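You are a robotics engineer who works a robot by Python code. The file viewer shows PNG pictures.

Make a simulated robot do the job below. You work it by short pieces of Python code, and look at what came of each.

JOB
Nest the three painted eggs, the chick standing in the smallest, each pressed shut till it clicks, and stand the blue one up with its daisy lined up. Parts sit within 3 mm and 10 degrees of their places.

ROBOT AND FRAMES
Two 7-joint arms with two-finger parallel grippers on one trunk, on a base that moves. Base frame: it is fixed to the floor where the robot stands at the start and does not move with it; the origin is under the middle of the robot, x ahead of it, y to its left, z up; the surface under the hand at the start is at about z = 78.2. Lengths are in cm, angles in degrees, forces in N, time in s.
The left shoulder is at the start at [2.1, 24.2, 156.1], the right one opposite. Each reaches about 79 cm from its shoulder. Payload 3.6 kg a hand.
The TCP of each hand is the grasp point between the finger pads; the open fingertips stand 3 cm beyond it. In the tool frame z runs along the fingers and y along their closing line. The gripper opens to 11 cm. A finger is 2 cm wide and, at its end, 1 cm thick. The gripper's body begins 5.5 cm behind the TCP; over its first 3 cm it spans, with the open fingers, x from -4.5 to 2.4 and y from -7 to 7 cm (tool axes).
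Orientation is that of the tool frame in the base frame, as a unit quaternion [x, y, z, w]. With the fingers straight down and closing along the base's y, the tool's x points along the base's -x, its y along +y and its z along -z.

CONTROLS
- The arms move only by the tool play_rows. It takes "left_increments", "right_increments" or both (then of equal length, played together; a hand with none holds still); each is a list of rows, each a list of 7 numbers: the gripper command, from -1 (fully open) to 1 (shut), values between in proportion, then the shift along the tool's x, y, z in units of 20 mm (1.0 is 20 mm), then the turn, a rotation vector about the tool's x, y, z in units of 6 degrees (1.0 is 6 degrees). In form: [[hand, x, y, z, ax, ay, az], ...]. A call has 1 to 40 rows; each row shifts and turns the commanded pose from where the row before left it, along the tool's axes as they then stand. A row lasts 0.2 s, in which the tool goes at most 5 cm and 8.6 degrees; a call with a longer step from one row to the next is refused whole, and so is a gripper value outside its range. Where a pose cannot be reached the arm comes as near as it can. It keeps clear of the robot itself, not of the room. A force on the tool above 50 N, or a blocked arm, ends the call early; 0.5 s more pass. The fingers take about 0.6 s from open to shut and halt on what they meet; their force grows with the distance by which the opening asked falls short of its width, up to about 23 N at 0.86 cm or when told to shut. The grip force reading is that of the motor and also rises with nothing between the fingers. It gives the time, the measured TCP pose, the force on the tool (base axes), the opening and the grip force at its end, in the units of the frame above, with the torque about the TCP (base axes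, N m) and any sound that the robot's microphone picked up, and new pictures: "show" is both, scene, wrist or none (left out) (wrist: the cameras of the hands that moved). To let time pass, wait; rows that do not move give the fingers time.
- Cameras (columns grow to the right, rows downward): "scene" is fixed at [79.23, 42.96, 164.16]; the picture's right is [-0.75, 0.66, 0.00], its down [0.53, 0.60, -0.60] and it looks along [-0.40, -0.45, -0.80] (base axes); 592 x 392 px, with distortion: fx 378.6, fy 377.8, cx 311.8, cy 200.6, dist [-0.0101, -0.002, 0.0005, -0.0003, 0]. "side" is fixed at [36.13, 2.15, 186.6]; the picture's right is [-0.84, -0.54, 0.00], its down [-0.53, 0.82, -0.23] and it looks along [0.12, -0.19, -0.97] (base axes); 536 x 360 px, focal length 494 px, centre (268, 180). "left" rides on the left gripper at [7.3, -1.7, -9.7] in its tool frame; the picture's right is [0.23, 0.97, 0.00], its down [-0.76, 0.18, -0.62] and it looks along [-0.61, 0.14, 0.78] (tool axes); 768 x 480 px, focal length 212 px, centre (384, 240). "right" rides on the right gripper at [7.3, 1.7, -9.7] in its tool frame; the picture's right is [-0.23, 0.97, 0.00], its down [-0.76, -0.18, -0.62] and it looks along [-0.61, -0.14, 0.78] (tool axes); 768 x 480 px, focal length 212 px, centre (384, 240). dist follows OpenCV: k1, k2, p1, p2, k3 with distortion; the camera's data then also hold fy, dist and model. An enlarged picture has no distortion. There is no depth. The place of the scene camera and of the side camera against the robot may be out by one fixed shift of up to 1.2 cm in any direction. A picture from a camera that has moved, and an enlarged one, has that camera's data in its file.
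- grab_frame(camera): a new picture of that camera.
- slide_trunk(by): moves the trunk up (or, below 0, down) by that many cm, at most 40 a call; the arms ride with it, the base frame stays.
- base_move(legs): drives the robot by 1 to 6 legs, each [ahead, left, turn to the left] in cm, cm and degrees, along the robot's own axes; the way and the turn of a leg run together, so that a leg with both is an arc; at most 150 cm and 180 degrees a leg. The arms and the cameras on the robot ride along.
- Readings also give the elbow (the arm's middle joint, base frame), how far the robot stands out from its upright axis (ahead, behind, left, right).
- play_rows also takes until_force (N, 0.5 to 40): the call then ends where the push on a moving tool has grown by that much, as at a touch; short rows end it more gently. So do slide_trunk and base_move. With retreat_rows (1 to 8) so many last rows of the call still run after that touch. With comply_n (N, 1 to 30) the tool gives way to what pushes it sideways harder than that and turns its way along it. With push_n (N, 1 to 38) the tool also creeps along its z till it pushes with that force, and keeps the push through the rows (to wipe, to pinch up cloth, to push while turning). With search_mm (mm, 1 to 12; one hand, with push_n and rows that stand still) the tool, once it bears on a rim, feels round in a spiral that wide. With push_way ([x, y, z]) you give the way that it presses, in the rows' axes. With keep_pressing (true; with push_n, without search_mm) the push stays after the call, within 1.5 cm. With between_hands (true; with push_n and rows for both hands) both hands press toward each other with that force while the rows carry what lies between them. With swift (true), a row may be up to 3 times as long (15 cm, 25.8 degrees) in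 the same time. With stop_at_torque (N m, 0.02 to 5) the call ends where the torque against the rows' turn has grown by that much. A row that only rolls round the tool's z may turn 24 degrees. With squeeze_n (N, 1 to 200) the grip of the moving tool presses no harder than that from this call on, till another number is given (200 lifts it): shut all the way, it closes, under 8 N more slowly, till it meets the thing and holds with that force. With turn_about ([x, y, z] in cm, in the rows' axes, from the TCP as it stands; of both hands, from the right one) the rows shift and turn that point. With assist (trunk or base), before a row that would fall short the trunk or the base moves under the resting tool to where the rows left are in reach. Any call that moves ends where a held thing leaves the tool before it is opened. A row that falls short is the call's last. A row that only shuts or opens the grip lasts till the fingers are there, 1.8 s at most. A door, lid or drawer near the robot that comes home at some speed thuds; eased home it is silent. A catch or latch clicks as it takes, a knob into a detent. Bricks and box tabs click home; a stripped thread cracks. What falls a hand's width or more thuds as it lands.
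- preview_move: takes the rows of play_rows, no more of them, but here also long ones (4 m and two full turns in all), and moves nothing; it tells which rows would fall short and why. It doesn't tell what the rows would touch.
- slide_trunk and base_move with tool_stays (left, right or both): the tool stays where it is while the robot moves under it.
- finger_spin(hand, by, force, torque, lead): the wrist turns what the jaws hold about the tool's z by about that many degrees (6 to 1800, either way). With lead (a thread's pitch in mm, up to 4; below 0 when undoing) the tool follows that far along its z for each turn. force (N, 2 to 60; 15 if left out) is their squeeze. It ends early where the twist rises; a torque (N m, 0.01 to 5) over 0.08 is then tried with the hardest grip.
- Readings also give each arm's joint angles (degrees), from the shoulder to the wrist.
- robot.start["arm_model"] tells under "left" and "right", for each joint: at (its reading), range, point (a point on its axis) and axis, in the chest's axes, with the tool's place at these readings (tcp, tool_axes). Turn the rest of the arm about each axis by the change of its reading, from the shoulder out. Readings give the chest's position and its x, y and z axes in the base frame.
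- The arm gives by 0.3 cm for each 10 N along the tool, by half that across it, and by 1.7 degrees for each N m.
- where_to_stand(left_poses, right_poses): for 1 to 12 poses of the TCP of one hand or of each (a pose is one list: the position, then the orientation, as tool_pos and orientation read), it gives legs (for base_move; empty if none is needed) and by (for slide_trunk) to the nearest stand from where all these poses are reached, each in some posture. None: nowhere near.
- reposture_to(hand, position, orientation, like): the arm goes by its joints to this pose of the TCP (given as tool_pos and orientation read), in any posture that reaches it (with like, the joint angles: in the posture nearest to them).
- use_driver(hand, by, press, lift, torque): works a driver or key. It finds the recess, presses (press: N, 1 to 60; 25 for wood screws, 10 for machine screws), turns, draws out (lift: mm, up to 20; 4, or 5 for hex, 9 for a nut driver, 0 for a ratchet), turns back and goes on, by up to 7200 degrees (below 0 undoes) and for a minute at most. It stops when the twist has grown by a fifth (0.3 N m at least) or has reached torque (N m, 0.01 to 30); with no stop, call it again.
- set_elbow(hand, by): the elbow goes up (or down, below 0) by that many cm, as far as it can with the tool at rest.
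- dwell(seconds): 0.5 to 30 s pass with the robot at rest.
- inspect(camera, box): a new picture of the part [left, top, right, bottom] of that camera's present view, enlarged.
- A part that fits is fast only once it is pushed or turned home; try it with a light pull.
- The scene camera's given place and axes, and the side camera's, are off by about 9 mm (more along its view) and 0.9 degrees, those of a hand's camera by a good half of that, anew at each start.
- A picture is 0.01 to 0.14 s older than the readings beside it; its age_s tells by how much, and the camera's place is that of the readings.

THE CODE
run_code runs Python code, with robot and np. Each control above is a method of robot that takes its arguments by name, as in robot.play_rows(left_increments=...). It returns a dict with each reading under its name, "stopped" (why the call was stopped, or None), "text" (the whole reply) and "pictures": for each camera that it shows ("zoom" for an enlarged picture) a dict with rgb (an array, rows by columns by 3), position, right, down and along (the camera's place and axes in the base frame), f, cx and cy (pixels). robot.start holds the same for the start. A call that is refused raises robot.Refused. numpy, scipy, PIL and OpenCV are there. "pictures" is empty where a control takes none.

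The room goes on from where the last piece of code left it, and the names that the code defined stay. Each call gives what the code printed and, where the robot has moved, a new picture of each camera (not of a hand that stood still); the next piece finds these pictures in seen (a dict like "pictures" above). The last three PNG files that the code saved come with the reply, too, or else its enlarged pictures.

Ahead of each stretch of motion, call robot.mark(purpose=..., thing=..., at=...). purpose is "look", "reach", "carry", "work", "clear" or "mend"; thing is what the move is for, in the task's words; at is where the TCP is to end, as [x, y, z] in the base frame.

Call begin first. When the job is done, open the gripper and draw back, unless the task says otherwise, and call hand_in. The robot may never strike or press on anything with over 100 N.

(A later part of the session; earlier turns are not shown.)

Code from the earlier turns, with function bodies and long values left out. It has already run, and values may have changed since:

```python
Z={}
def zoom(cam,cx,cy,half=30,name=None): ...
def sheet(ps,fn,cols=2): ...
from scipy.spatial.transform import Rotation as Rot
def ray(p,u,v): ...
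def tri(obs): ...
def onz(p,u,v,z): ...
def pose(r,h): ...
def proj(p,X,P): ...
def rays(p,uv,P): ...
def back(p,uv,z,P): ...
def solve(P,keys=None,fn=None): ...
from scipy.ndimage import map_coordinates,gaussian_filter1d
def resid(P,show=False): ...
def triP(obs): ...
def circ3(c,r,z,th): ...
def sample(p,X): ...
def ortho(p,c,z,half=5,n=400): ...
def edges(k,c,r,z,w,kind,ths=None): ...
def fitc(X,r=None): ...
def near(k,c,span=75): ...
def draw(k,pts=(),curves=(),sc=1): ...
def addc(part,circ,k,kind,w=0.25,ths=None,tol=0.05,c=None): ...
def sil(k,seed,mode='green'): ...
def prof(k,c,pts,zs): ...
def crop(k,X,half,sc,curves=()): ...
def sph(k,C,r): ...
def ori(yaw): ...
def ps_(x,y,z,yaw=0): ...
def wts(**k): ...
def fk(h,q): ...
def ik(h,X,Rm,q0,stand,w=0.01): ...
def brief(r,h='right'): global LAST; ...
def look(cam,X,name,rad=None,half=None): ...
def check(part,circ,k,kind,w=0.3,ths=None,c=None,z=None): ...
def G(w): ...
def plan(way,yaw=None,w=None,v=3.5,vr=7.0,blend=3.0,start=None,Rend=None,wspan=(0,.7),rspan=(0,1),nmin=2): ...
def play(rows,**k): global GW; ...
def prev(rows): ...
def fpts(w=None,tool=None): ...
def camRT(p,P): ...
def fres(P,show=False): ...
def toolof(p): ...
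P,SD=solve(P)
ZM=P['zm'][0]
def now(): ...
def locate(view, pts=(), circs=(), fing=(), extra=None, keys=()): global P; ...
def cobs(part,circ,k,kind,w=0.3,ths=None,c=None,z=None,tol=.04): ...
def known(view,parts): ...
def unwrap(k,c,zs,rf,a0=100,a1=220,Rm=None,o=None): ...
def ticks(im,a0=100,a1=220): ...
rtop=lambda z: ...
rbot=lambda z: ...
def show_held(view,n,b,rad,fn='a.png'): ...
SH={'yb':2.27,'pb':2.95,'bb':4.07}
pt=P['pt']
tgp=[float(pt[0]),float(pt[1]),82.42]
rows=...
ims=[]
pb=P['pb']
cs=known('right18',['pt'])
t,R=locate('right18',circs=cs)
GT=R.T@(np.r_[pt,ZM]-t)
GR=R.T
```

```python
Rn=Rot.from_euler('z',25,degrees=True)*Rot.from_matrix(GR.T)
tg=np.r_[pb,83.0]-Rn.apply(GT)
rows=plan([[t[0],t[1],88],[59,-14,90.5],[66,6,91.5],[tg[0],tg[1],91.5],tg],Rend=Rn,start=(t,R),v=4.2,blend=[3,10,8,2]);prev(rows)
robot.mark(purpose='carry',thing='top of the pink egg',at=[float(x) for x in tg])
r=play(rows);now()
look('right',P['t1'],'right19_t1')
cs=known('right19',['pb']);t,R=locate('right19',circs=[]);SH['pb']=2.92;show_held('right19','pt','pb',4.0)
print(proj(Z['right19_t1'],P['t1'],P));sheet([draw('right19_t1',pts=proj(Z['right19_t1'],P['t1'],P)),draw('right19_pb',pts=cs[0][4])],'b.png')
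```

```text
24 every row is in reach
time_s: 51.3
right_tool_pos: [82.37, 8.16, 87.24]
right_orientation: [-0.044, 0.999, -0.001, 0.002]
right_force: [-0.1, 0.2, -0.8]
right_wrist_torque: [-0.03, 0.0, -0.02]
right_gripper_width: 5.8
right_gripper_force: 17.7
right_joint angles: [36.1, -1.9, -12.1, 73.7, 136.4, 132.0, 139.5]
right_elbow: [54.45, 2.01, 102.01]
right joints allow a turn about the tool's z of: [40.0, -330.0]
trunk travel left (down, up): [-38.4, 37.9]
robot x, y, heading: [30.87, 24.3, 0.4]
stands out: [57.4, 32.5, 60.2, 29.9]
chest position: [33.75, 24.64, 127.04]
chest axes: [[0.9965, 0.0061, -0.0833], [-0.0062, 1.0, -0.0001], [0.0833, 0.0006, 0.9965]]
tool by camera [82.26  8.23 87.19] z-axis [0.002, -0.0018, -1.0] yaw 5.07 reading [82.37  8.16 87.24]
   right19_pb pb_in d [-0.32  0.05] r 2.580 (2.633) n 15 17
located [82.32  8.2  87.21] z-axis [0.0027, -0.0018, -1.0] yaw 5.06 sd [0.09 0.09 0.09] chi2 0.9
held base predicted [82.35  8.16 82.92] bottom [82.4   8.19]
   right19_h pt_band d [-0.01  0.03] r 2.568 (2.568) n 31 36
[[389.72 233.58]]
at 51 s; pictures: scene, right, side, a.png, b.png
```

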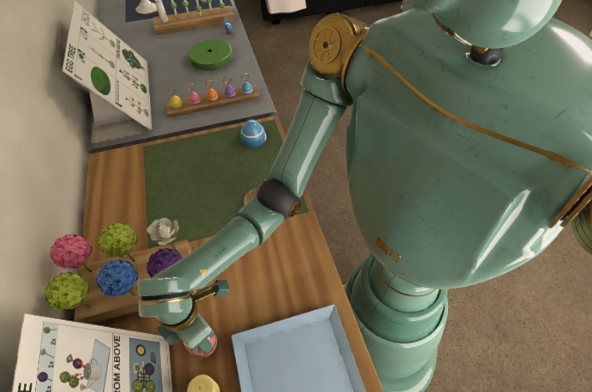

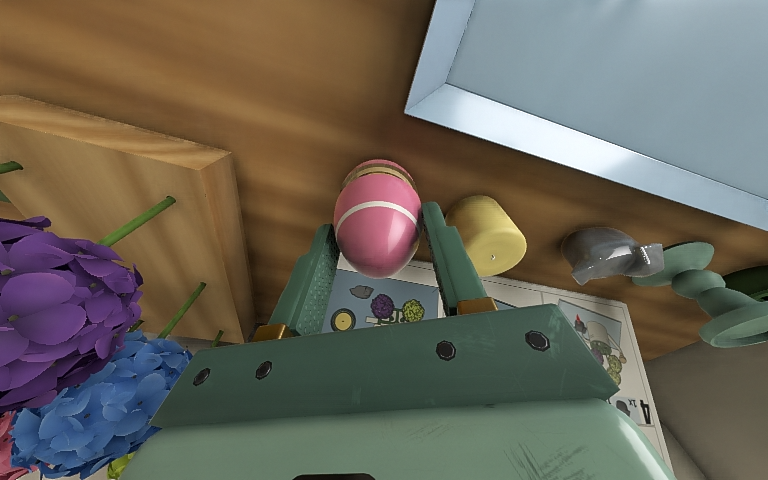

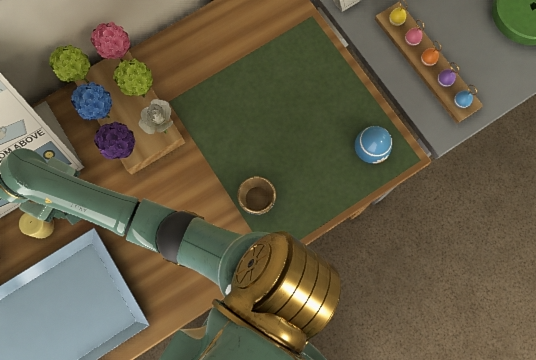

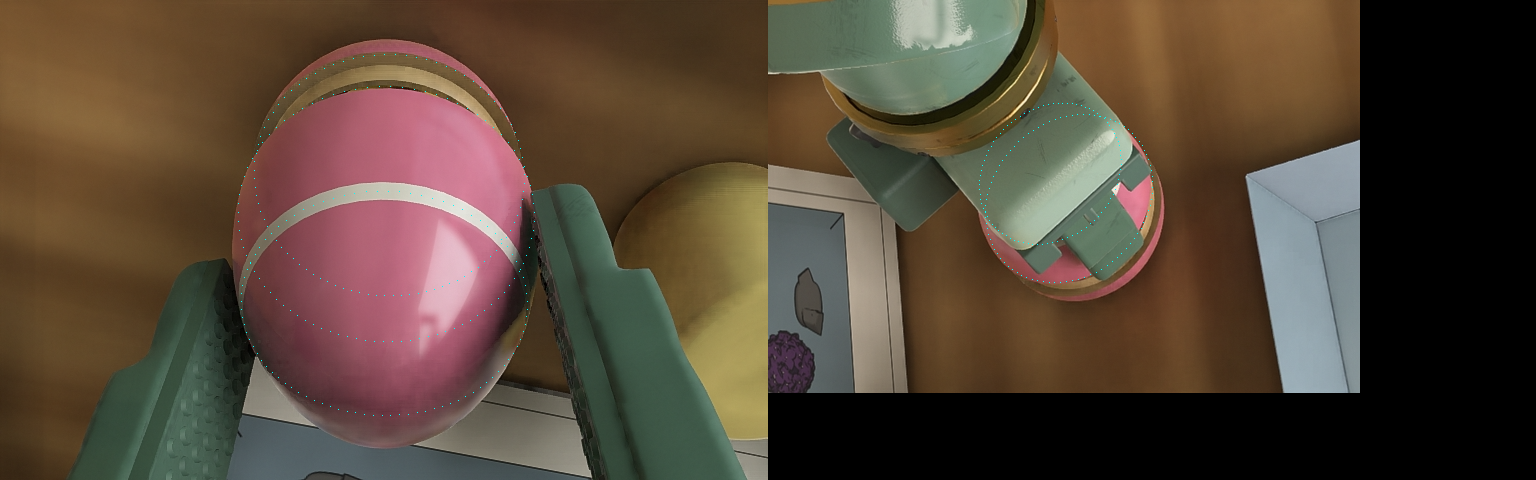

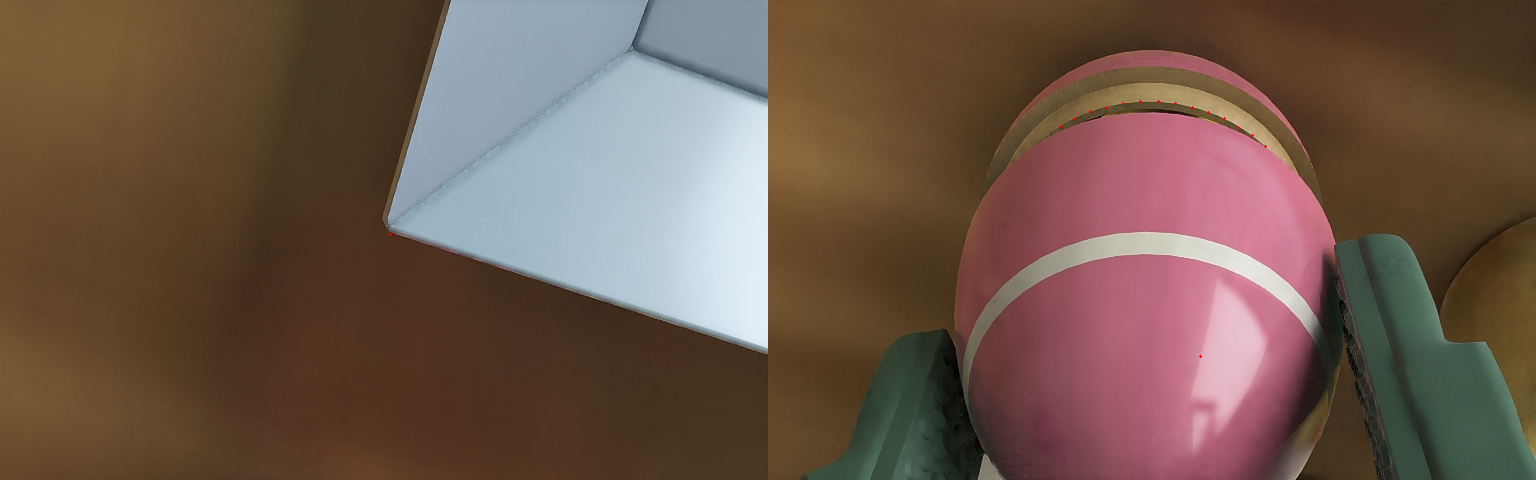

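```python
tg=t+[0.02,-0.02,80.82-82.92]
robot.mark(purpose='work',thing='pink egg',at=[float(x) for x in tg])
rows=plan([tg],start=(t,R),v=0.4)
r=play(rows,until_force=9);now()
look('right',P['t1'],'right20_t1');t,R=locate('right20',circs=[]);show_held('right20','pt','pb',4.0)
```

```text
time_s: 53.1
right_tool_pos: [82.37, 8.17, 85.33]
right_orientation: [-0.044, 0.999, 0.001, 0.002]
right_force: [-1.4, 0.0, 4.8]
right_wrist_torque: [0.11, 0.03, -0.01]
right_gripper_width: 5.8
right_gripper_force: 18.2
right_joint angles: [35.3, -3.7, -9.3, 70.6, 137.1, 126.1, 141.0]
right_elbow: [53.81, 3.14, 101.72]
right joints allow a turn about the tool's z of: [40.0, -330.0]
trunk travel left (down, up): [-38.4, 37.9]
robot x, y, heading: [30.86, 24.3, 0.4]
stands out: [57.3, 32.5, 60.3, 29.9]
chest position: [33.57, 24.63, 127.06]
chest axes: [[0.9966, 0.0061, -0.0827], [-0.0061, 1.0, -0.0003], [0.0827, 0.0008, 0.9966]]
heard: snap
tool by camera [82.48  8.24 85.32] z-axis [0.0021, 0.0019, -1.0] yaw 5.09 reading [82.37  8.17 85.33]
located [82.43  8.21 85.33] z-axis [0.0027, 0.002, -1.0] yaw 5.07 sd [0.09 0.09 0.09] chi2 0.8
held base predicted [82.46  8.19 81.03] bottom [82.4   8.19]
   right20_h pt_band d [0.01 0.02] r 2.568 (2.568) n 32 36
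at 53 s; pictures: scene, right, side, a.png
```

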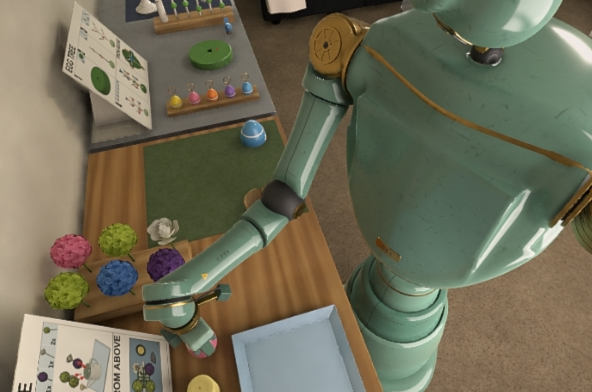

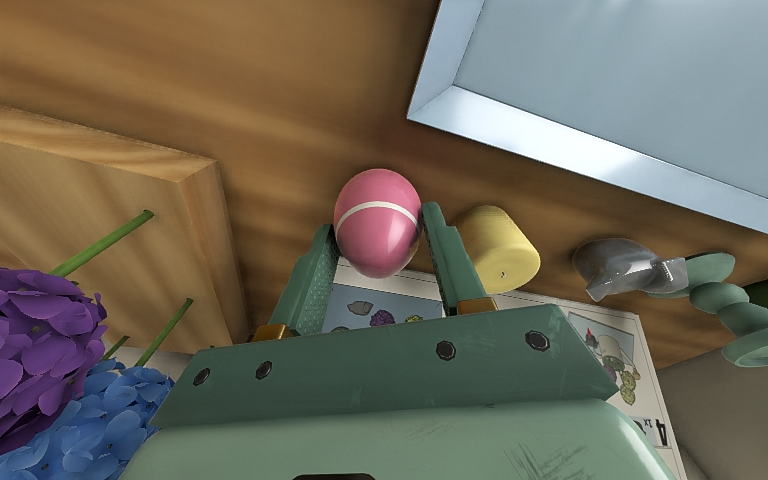

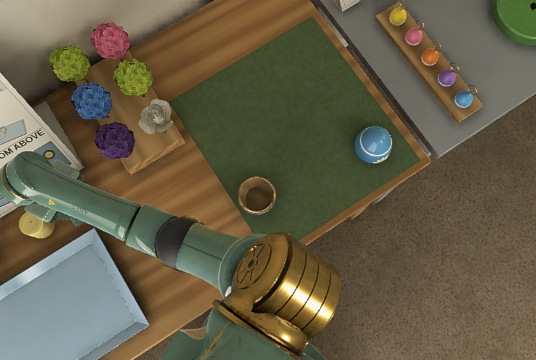

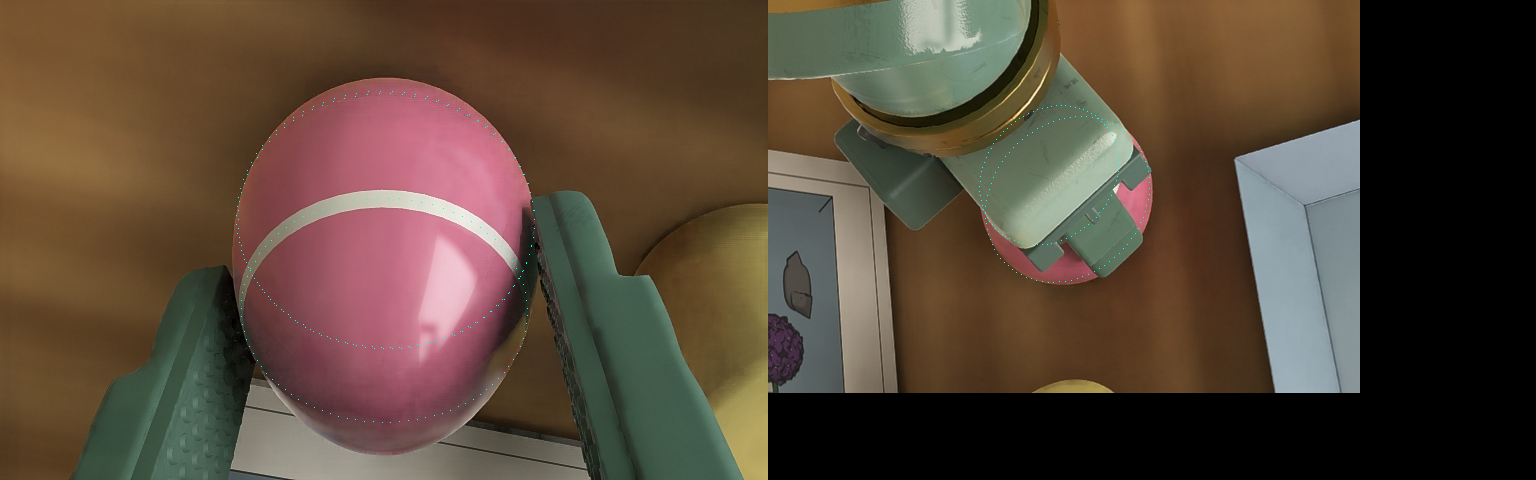

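```python
robot.mark(purpose='work',thing='pink egg',at=[float(t[0]),float(t[1]),float(t[2]+2)])
r=play(plan([t+[0,0,2.1]],start=(t,R),v=0.8));now()
look('right',P['t1'],'right21_t1');t,R=locate('right21',circs=[]);show_held('right21','pt','pb',4.0)
bb=P['bb']
Rn=Rot.from_euler('z',10,degrees=True)*Rot.from_matrix(GR.T)
tg=np.r_[bb,81.7]-Rn.apply(GT)
prev(plan([[t[0],t[1],92],[66,6,92.5],[tg[0],tg[1],92.5],tg],Rend=Rn,start=(t,R),v=3.0,blend=[3,8,1.5]))
```

```text
time_s: 54.2
right_tool_pos: [82.43, 8.39, 87.19]
right_orientation: [-0.043, 0.999, 0.0, 0.002]
right_force: [0.2, -0.1, 0.7]
right_wrist_torque: [0.0, 0.0, -0.02]
right_gripper_width: 5.8
right_gripper_force: 17.3
right_joint angles: [36.1, -2.7, -11.1, 73.5, 135.2, 131.8, 138.9]
right_elbow: [54.34, 2.87, 101.82]
right joints allow a turn about the tool's z of: [40.0, -330.0]
trunk travel left (down, up): [-38.4, 37.9]
robot x, y, heading: [30.87, 24.3, 0.4]
stands out: [57.5, 32.5, 60.3, 29.9]
chest position: [33.58, 24.7, 127.12]
chest axes: [[0.9965, 0.0061, -0.0833], [-0.0061, 1.0, -0.0001], [0.0833, 0.0006, 0.9965]]
tool by camera [82.45  8.31 87.24] z-axis [0.0032, -0.0009, -1.0] yaw 5.05 reading [82.43  8.39 87.19]
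located [82.44  8.35 87.22] z-axis [0.0035, -0.0005, -1.0] yaw 5.01 sd [0.09 0.09 0.09] chi2 0.7
held base predicted [82.48  8.32 82.92] bottom [82.4   8.19]
   right21_h pt_band d [0.01 0.03] r 2.569 (2.568) n 32 36
25 every row is in reach
at 54 s; pictures: scene, right, side, a.png
```

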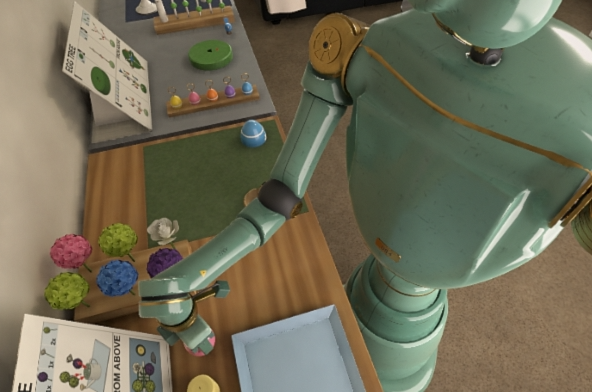

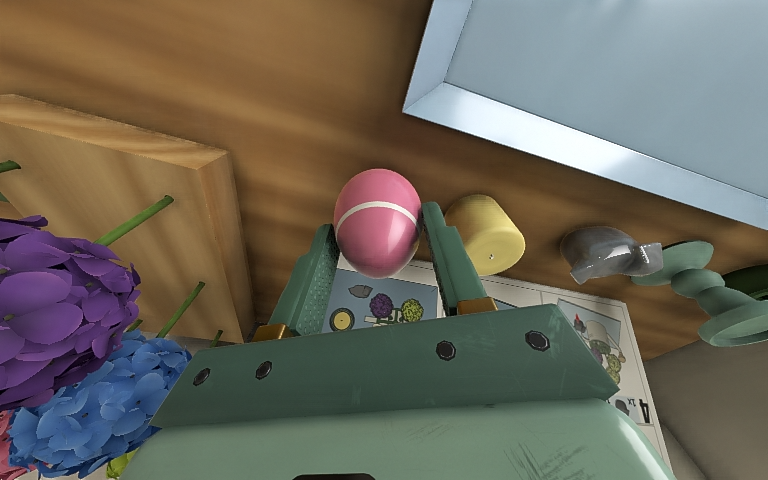

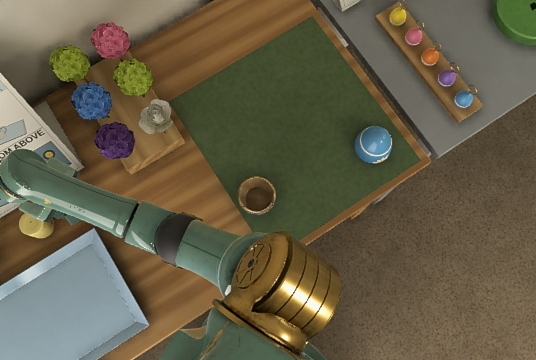

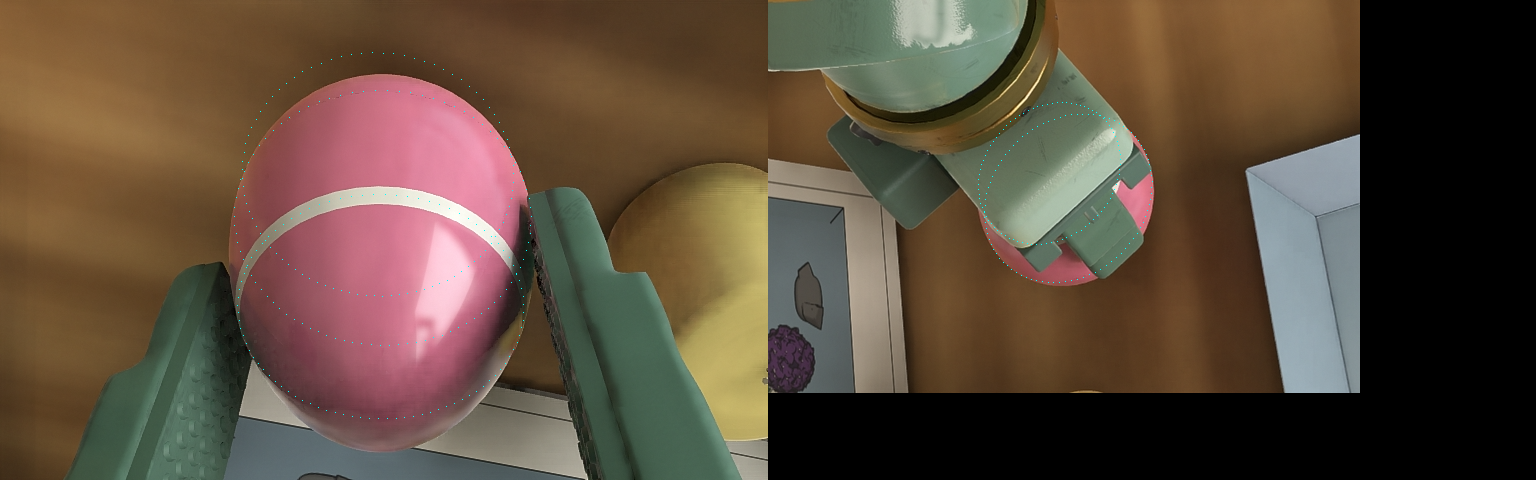

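```python
GT=GT+R.T@[.01,.025,0]
tg=np.r_[bb,85.9]-Rn.apply(GT)
rows=plan([[t[0],t[1],91.5],[66,6,92],[tg[0],tg[1],92],tg],Rend=Rn,start=(t,R),v=3.0,blend=[3,8,1.5])
robot.mark(purpose='carry',thing='pink egg',at=[float(tg[0]),float(tg[1]),86.0])
r=play(rows);now()
cs=known('right22',['bb','bt']);t,R=locate('right22',circs=cs);show_held('right22','pt','bb',5.0)
sheet([draw('right22_bb',pts=cs[0][4]),draw('right22_bt',pts=np.r_[cs[1][4],cs[2][4]])],'b.png')
```

```text
time_s: 59.1
right_tool_pos: [50.83, -13.94, 90.14]
right_orientation: [0.081, 0.997, 0.006, 0.0]
right_force: [-1.0, 0.0, -0.4]
right_wrist_torque: [0.01, 0.0, -0.03]
right_gripper_width: 5.8
right_gripper_force: 18.2
right_joint angles: [-26.6, 20.6, 27.2, 137.1, 156.0, 144.8, 130.2]
right_elbow: [23.21, -12.14, 101.08]
right joints allow a turn about the tool's z of: [70.0, -310.0]
trunk travel left (down, up): [-38.4, 37.9]
robot x, y, heading: [30.86, 24.3, 0.4]
stands out: [41.9, 32.5, 60.2, 44.8]
chest position: [33.61, 24.53, 126.99]
chest axes: [[0.9965, 0.0061, -0.0836], [-0.0061, 1.0, 0.0], [0.0836, 0.0005, 0.9965]]
tool by camera [ 50.76 -14.25  90.11] z-axis [-0.0004, 0.0113, -0.9999] yaw -9.24 reading [ 50.83 -13.94  90.14]
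   right22_bb bb_in d [ 0.08 -0.09] r 3.712 (3.633) n 24 32
   right22_bt bt_band d [-0.59 -1.28] r 4.283 (3.389) n 12 14
   right22_bt bt_base d [-0.04 -0.22] r 4.120 (4.107) n 28 28
located [ 50.82 -14.22  89.84] z-axis [-0.001, 0.0093, -1.0] yaw -9.30 sd [0.04 0.04 0.06] chi2 147.8
held base predicted [ 50.85 -14.18  85.55] bottom [ 50.74 -13.8 ]
   right22_h pt_band d [ 0.02 -0.04] r 2.572 (2.568) n 27 36
at 59 s; pictures: scene, right, side, a.png, b.png
```

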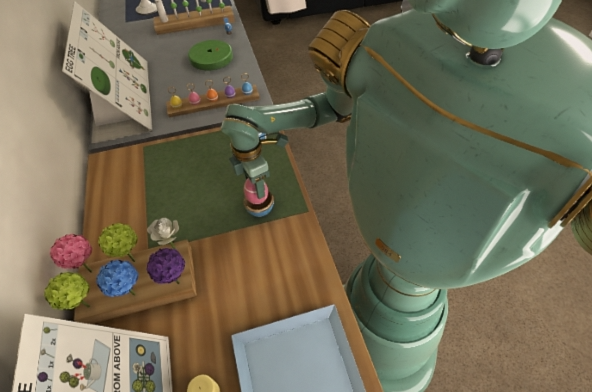

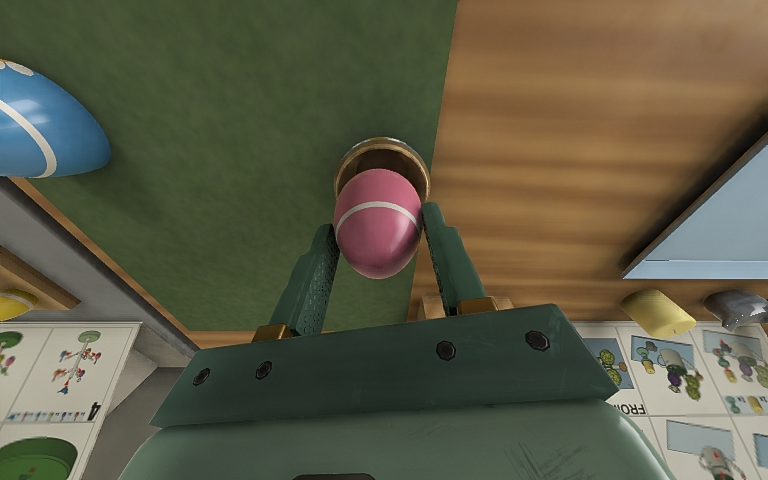

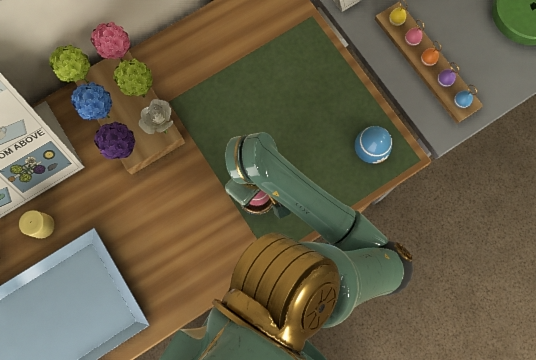

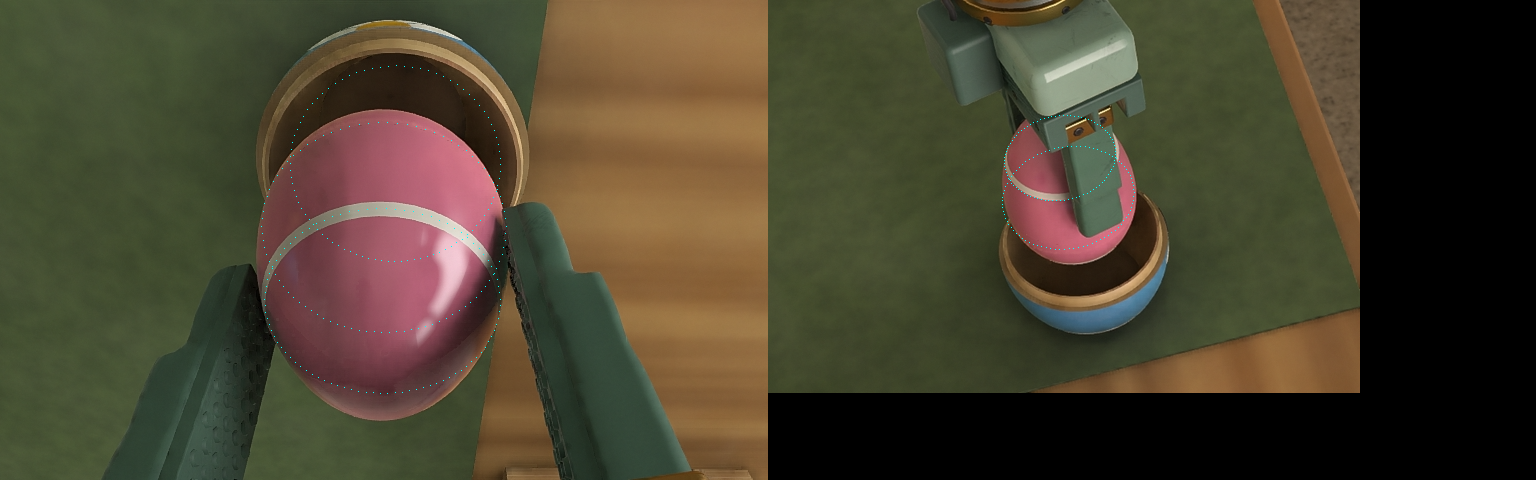

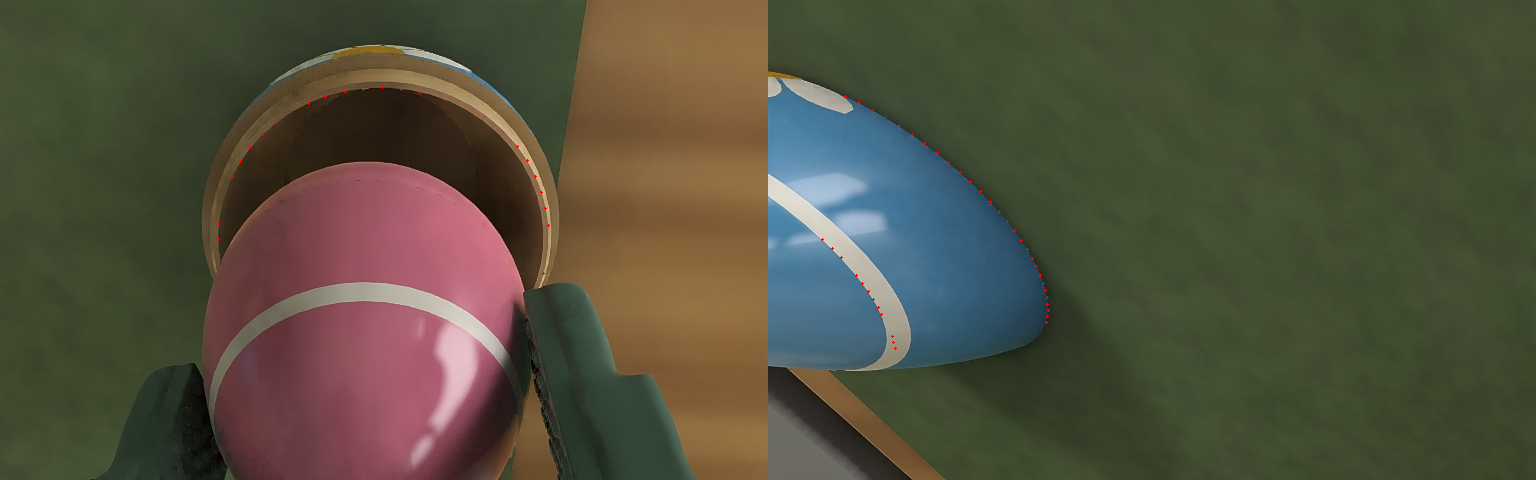

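```python
_edges=edges
def edges(k,c,r,z,w,kind,ths=None):
    if kind!='log': return _edges(k,c,r,z,w,kind,ths)
    ths=np.radians(np.arange(0,360,6.)) if ths is None else ths
    rr=np.arange(r-w,r+w,0.005);V=sample(Z[k],circ3(c,rr[None],z,ths[:,None]));ok=~np.isnan(V).any((1,2))
    s=gaussian_filter1d(np.log(np.nan_to_num(V).mean(2)+5),4,axis=1,order=1);ok&=s.max(1)>0.35*np.percentile(s.max(1)[ok],75)
    return circ3(c,rr[s.argmax(1)],z,ths)[ok]
def held_scene(n,c):
    look('scene',c,'scene_h');return cobs(n,n+'_band','scene_h','white',.7,near('scene_h',c,75),c=c[:2],z=c[2]+P[n+'_band'][1])
def loc_bb(view,n,use_scene=True,rim=True):
    k=view+'_bb'
    if k not in Z: look('right',[*P['bb'],ZM+4],k,4.6)
    cs=[cobs('bb','bb_in',k,'log',.3,near(k,P['bb'],80))] if rim else []
    t,R=toolof(Z[k]);o=held_scene(n,t+R@GT)
    def ex(Q,t,R):
        c=t+R@(GT+GR@[0,0,Q[n+'_band'][1]])
        e=np.linalg.norm(back(Z['scene_h'],o[4],c[2],Q)[:,:2]-c[:2],axis=1)-o[1];return e/0.04*np.sqrt(6/len(e))
    t,R=locate(view,circs=cs,extra=ex if use_scene else None)
    print('held base',t+R@GT,'bb',P['bb'],'axis',(R@GR)[:,2].round(4).tolist())
    sheet([draw(k,pts=cs[0][4] if rim else ()),draw('scene_h',pts=o[4])],'b.png');return t,R
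loc_bb('right22','pt',False);t,R=loc_bb('right22','pt')
```

```text
right22_bb bb_in d [-0.06 -0.05] r 3.579 (3.633) n 41 41
   scene_h pt_band d [-0.21  0.05] r 2.753 (2.568) n 18 24
located [ 50.76 -14.12  90.11] z-axis [-0.0, 0.0115, -0.9999] yaw -9.26 sd [0.04 0.04 0.08] chi2 4.2
held base [ 50.79 -14.08  85.81] bb [ 50.74 -13.8 ] axis [0.0022, -0.0047, 1.0]
   right22_bb bb_in d [ 0.01 -0.  ] r 3.641 (3.633) n 41 41
   scene_h pt_band d [-0.09  0.09] r 2.630 (2.568) n 18 24
located [ 50.74 -14.12  90.13] z-axis [0.0004, 0.0112, -0.9999] yaw -9.26 sd [0.03 0.04 0.04] chi2 7.4
held base [ 50.78 -14.08  85.84] bb [ 50.74 -13.8 ] axis [0.0017, -0.0044, 1.0]
at 59 s; pictures: b.png
```

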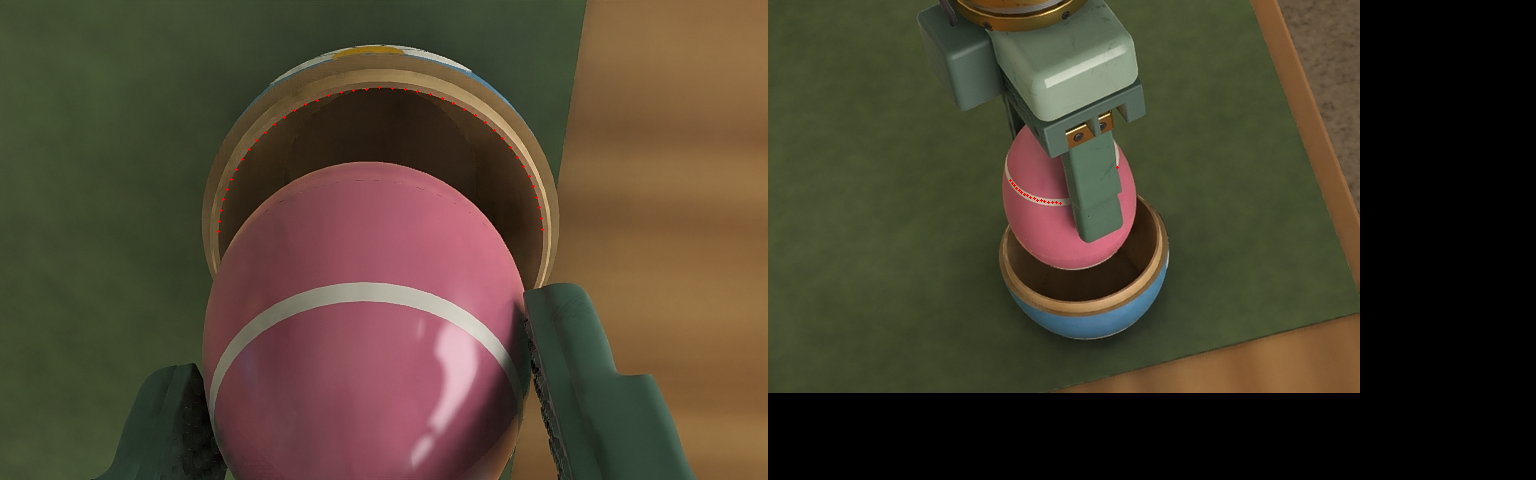

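```python
tg=t+[-.05,.16,81.95-85.84]
r=play(plan([[tg[0],tg[1],t[2]-1.2],tg],start=(t,R),v=0.8,blend=.5),until_force=3.5);now()
t,R=loc_bb('right23','pt');show_held('right23','pt','bb',4.6)
```

```text
time_s: 61.2
right_tool_pos: [50.82, -13.86, 86.17]
right_orientation: [0.081, 0.997, 0.006, 0.0]
right_force: [0.5, -0.2, -0.6]
right_wrist_torque: [0.0, -0.01, 0.0]
right_gripper_width: 5.8
right_gripper_force: 18.3
right_joint angles: [-24.1, 11.0, 27.3, 131.2, 151.4, 137.6, 124.7]
right_elbow: [23.48, -6.93, 99.19]
right joints allow a turn about the tool's z of: [60.0, -310.0]
trunk travel left (down, up): [-38.4, 37.9]
robot x, y, heading: [30.87, 24.3, 0.4]
stands out: [41.9, 32.5, 60.2, 44.6]
chest position: [33.45, 24.56, 127.08]
chest axes: [[0.9965, 0.0061, -0.0829], [-0.0061, 1.0, 0.0], [0.0829, 0.0005, 0.9966]]
tool by camera [ 50.86 -14.01  86.23] z-axis [0.0006, 0.013, -0.9999] yaw -9.28 reading [ 50.82 -13.86  86.17]
   right23_bb bb_in d [ 0.18 -0.07] r 3.661 (3.633) n 36 36
   scene_h pt_band d [-0.16  0.08] r 2.600 (2.568) n 20 22
located [ 50.72 -13.95  86.19] z-axis [0.0007, 0.0126, -0.9999] yaw -9.28 sd [0.03 0.04 0.03] chi2 5.1
held base [ 50.76 -13.9   81.9 ] bb [ 50.74 -13.8 ] axis [0.0014, -0.0058, 1.0]
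held base predicted [ 50.76 -13.9   81.9 ] bottom [ 50.74 -13.8 ]
   right23_h pt_band d [-0.1  -0.06] r 2.473 (2.568) n 27 35
at 61 s; pictures: scene, right, side, b.png, a.png
```

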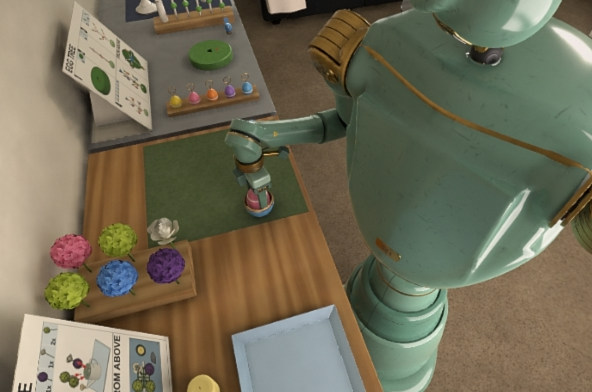

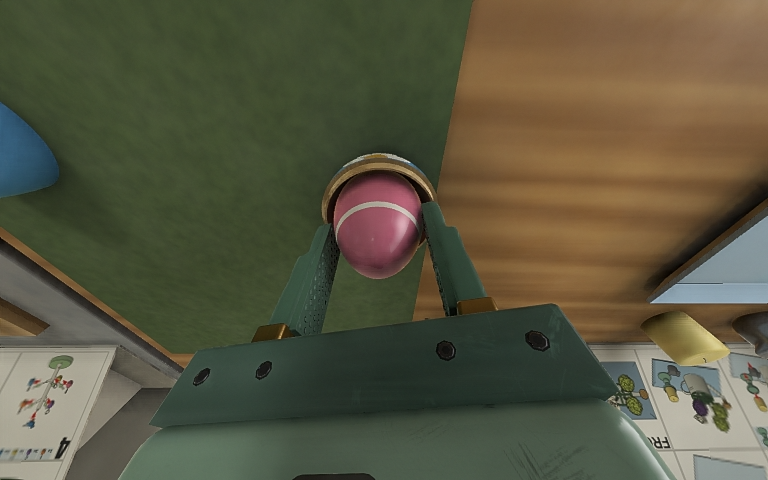

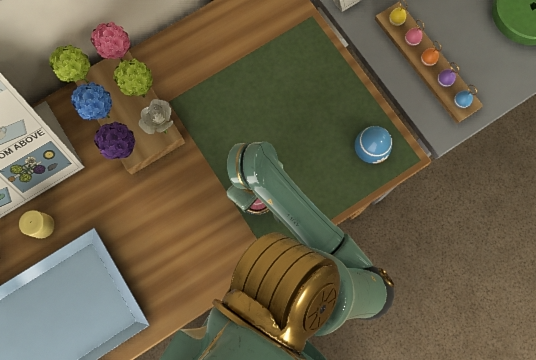

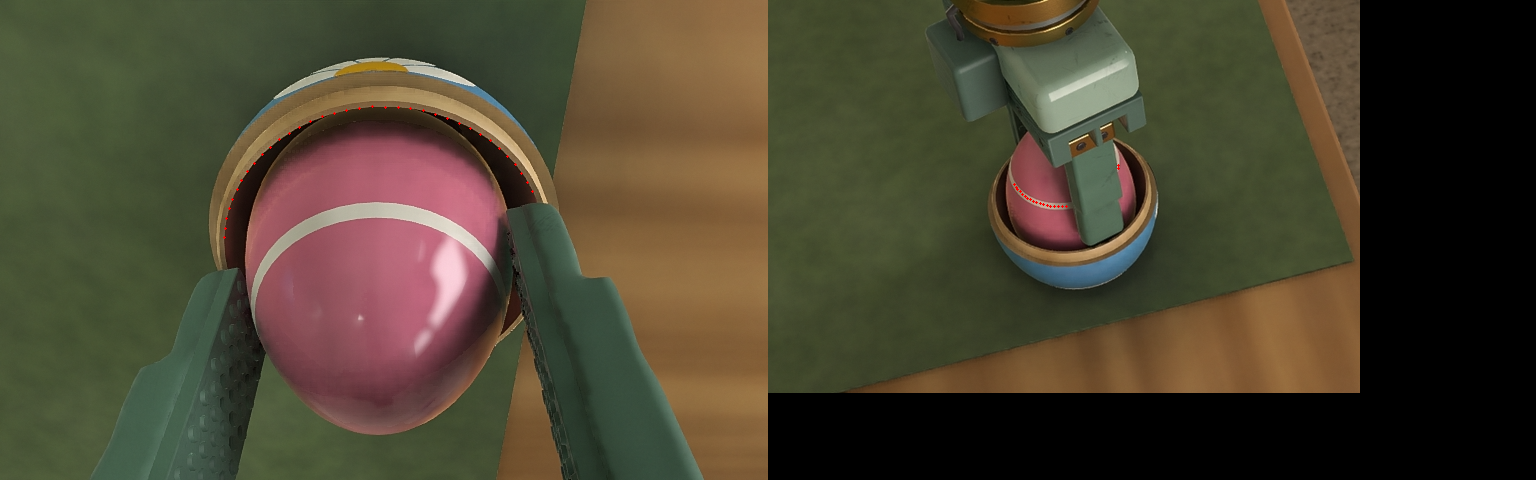

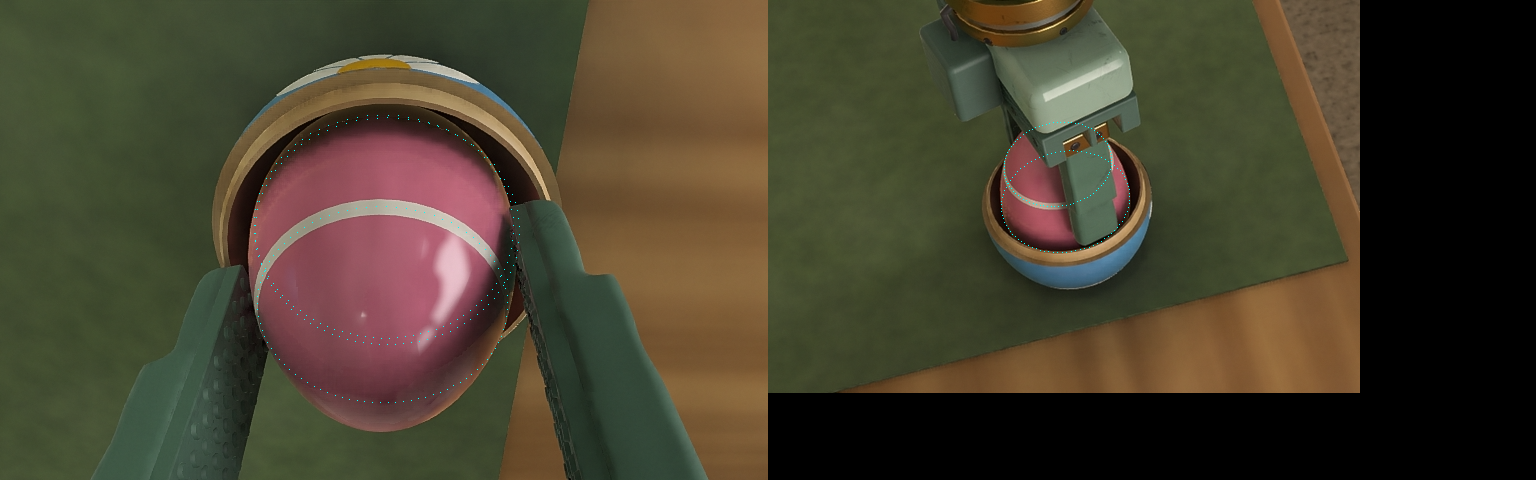

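```python
tg=t+[-.01,.02,-.23]
r=play(plan([tg],start=(t,R),v=0.2),until_force=3)
robot.mark(purpose='clear',thing='pink egg',at=[float(x) for x in tg])
r=play([[G(6.8),0,0,0,0,0,0]]*2);now()
t,R=loc_bb('right24','pt',False);show_held('right24','pt','bb',4.6)
check('bb','bb_in','scene_h','log',.3,near('scene_h',bb,100))
bt=P['bt'];tgb=[float(bt[0]),float(bt[1]),82.2]
rows=plan([[t[0],t[1],92],[*bt,91],tgb],yaw=-31.3,w=10.2,start=(t,R),v=3.5,blend=[2,2.5],wspan=(.15,1));prev(rows)
```

```text
time_s: 62.3
right_tool_pos: [50.77, -13.86, 86.15]
right_orientation: [0.081, 0.997, 0.006, 0.0]
right_force: [0.4, -0.9, 2.0]
right_wrist_torque: [-0.01, 0.01, 0.02]
right_gripper_width: 5.8
right_gripper_force: 18.1
right_joint angles: [-24.1, 10.8, 27.2, 131.3, 151.2, 137.5, 124.7]
right_elbow: [23.53, -6.72, 99.05]
right joints allow a turn about the tool's z of: [60.0, -310.0]
trunk travel left (down, up): [-38.4, 37.9]
robot x, y, heading: [30.86, 24.3, 0.4]
stands out: [41.8, 32.5, 60.3, 44.6]
chest position: [33.43, 24.57, 127.08]
chest axes: [[0.9965, 0.0061, -0.0828], [-0.0061, 1.0, -0.0002], [0.0828, 0.0007, 0.9966]]
stopped in row 2 (right hand): the force on the tool changed by as much as was asked; the commanded pose now lies on the row's line, as far along as the tool got
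time_s: 62.8
right_tool_pos: [50.79, -13.86, 86.12]
right_orientation: [0.081, 0.997, 0.006, 0.0]
right_force: [0.6, 0.3, 0.4]
right_mean force: [-0.28, 0.04, 0.24]
right_wrist_torque: [-0.04, 0.0, -0.01]
right_gripper_width: 6.82
right_gripper_force: 0.0
right_joint angles: [-24.1, 10.8, 27.1, 131.2, 151.1, 137.5, 124.7]
right_elbow: [23.53, -6.67, 99.08]
right joints allow a turn about the tool's z of: [60.0, -310.0]
trunk travel left (down, up): [-38.4, 37.9]
robot x, y, heading: [30.87, 24.3, 0.4]
stands out: [41.8, 32.5, 60.2, 44.6]
chest position: [33.44, 24.56, 127.08]
chest axes: [[0.9965, 0.0061, -0.0829], [-0.0062, 1.0, -0.0001], [0.0829, 0.0006, 0.9966]]
tool by camera [ 50.81 -14.06  86.01] z-axis [-0.0007, 0.0133, -0.9999] yaw -9.21 reading [ 50.79 -13.86  86.12]
   right24_bb bb_in d [ 0.05 -0.12] r 3.611 (3.633) n 35 37
   scene_h pt_band d [-0.46 -0.01] r 2.834 (2.568) n 19 22
located [ 50.72 -13.93  86.05] z-axis [-0.0002, 0.0129, -0.9999] yaw -9.24 sd [0.04 0.04 0.08] chi2 3.3
held base [ 50.76 -13.88  81.76] bb [ 50.74 -13.8 ] axis [0.0023, -0.0061, 1.0]
held base predicted [ 50.76 -13.88  81.76] bottom [ 50.74 -13.8 ]
   right24_h pt_band d [-0.05 -0.03] r 2.548 (2.568) n 30 36
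scene_h bb_in centre [ 50.74 -13.79] d [0.01 0.01] r 3.618 (3.633) n 39 43
18 every row is in reach
at 63 s; pictures: scene, right, side, b.png, a.png
```

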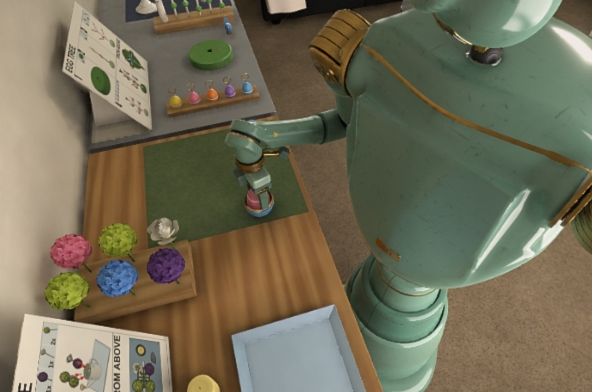

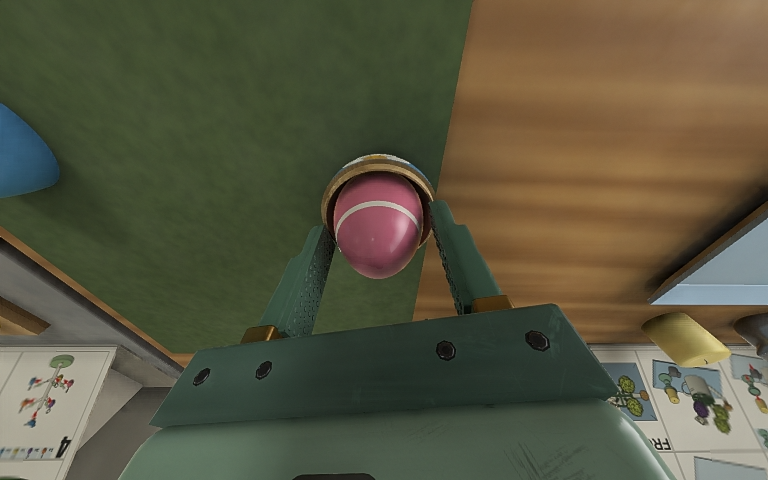

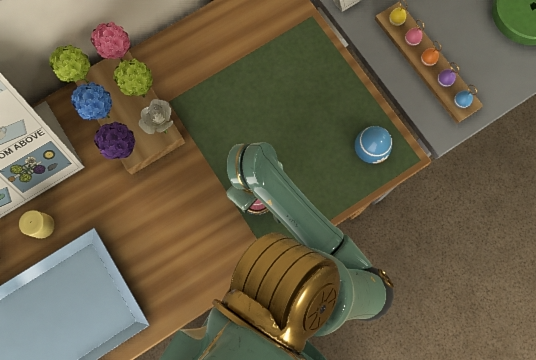

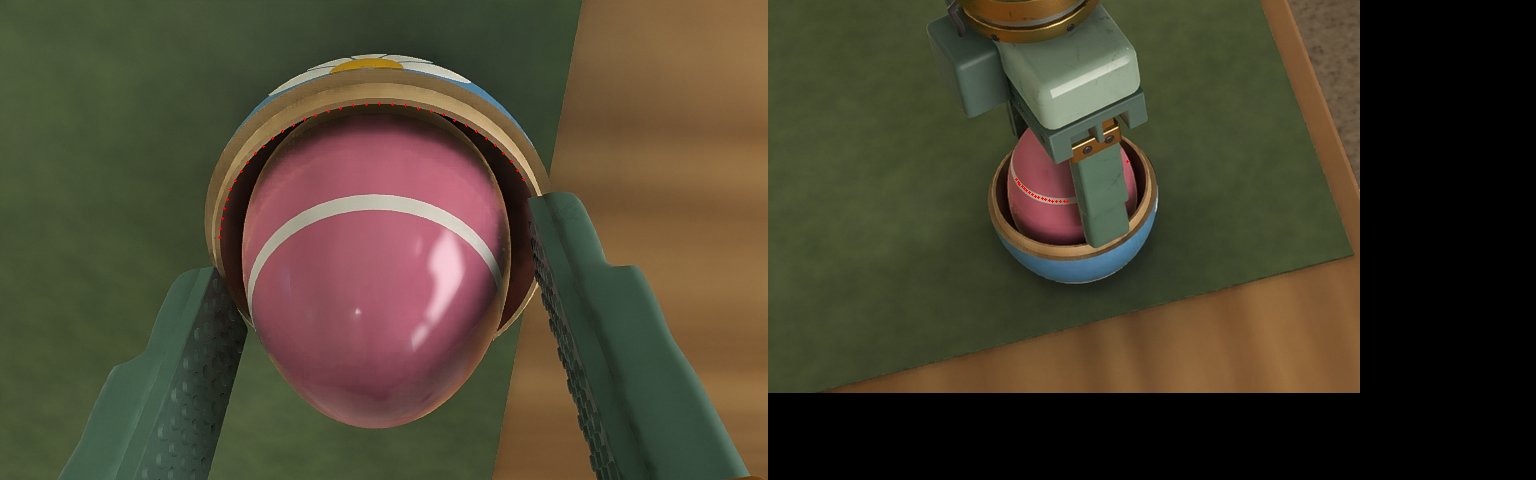

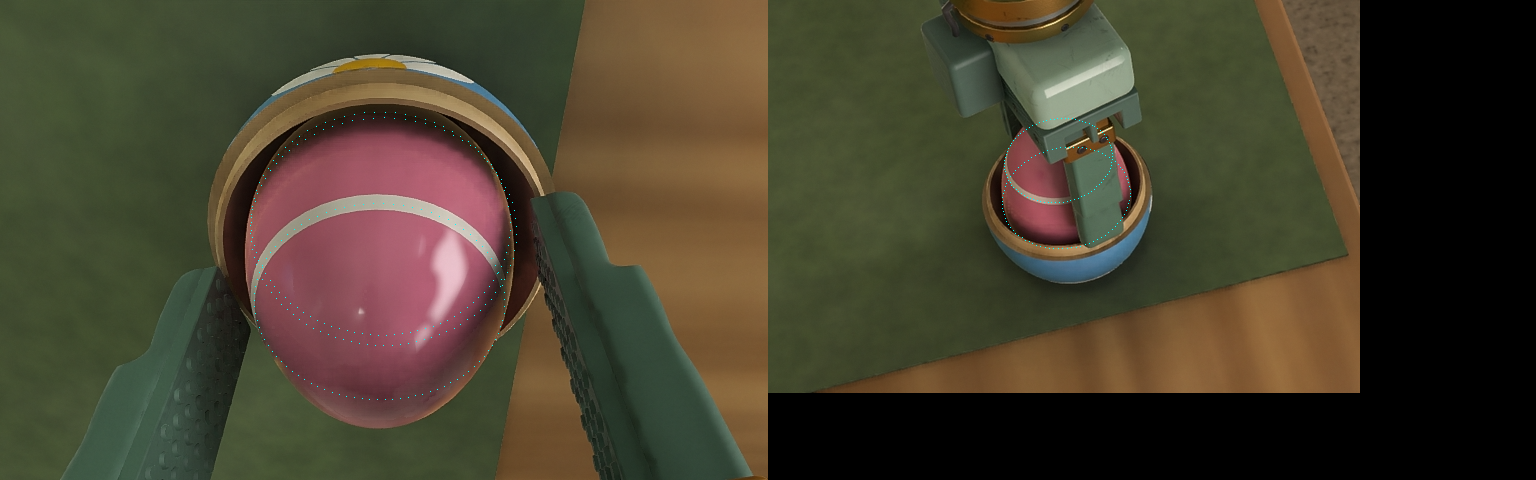

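```python
tgb=[float(bt[0]),float(bt[1]),82.0]
rows=plan([[t[0],t[1],92],[*bt,91],tgb],yaw=-31.3,w=10.2,start=(t,R),v=3.5,blend=[2,2.5],wspan=(.12,1))
robot.mark(purpose='reach',thing='top of the blue egg',at=tgb)
r=play(rows);now()
look('right',[*bt,ZM+2.5],'right25_bt',5.2)
cs=known('right25',['bt']);t,R=locate('right25',circs=cs)
print('bt in tool',R.T@(np.r_[bt,ZM]-t))
ims=[]
for cam in('side','scene'):
    k=cam+'25';look(cam,[*bb,ZM+4],k);x=check('bb','bb_in',k,'log');y=check('pt','pt_band',k,'white',.6,near(k,bb,80),c=bb,z=81.75+2.93)
    ims.append(crop(k,[*bb,ZM+4],120,2))
sheet([draw('right25_bt',pts=np.r_[cs[0][4],cs[1][4]])]+ims,'a.png')
```

```text
time_s: 66.9
right_tool_pos: [35.21, -37.94, 82.21]
right_orientation: [0.269, 0.963, -0.002, 0.0]
right_force: [0.5, -1.0, 0.4]
right_wrist_torque: [0.0, 0.02, -0.01]
right_gripper_width: 10.23
right_gripper_force: 0.0
right_joint angles: [-4.4, 13.1, 84.1, 91.2, 144.2, 129.2, 83.5]
right_elbow: [31.52, -9.52, 97.49]
right joints allow a turn about the tool's z of: [120.0, -270.0]
trunk travel left (down, up): [-38.4, 37.9]
robot x, y, heading: [30.87, 24.3, 0.4]
stands out: [41.8, 32.5, 60.2, 68.8]
chest position: [33.45, 24.55, 127.05]
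chest axes: [[0.9965, 0.0061, -0.0831], [-0.0062, 1.0, 0.0], [0.0831, 0.0005, 0.9965]]
tool by camera [ 35.12 -38.08  82.16] z-axis [-0.001, -0.0021, -1.0] yaw -31.33 reading [ 35.21 -37.94  82.21]
   right25_bt bt_band d [-0.01  0.07] r 3.367 (3.389) n 31 31
   right25_bt bt_base d [0.   0.06] r 4.107 (4.107) n 28 28
located [ 35.11 -38.13  82.17] z-axis [-0.0007, -0.0032, -1.0] yaw -31.29 sd [0.03 0.03 0.06] chi2 6.5
bt in tool [-0.09  0.07  4.01]
side25 bb_in centre [ 50.75 -13.8 ] d [0.01 0.  ] r 3.625 (3.633) n 60 60
side25 pt_band centre [ 50.73 -13.89] d [-0.01 -0.09] r 2.577 (2.568) n 41 41
side25 origin 151 61 scale 2
scene25 bb_in centre [ 50.74 -13.79] d [0.   0.01] r 3.618 (3.633) n 45 45
scene25 pt_band centre [ 50.66 -13.94] d [-0.08 -0.14] r 2.566 (2.568) n 41 41
scene25 origin 178 78 scale 2
at 67 s; pictures: scene, right, side, a.png
```

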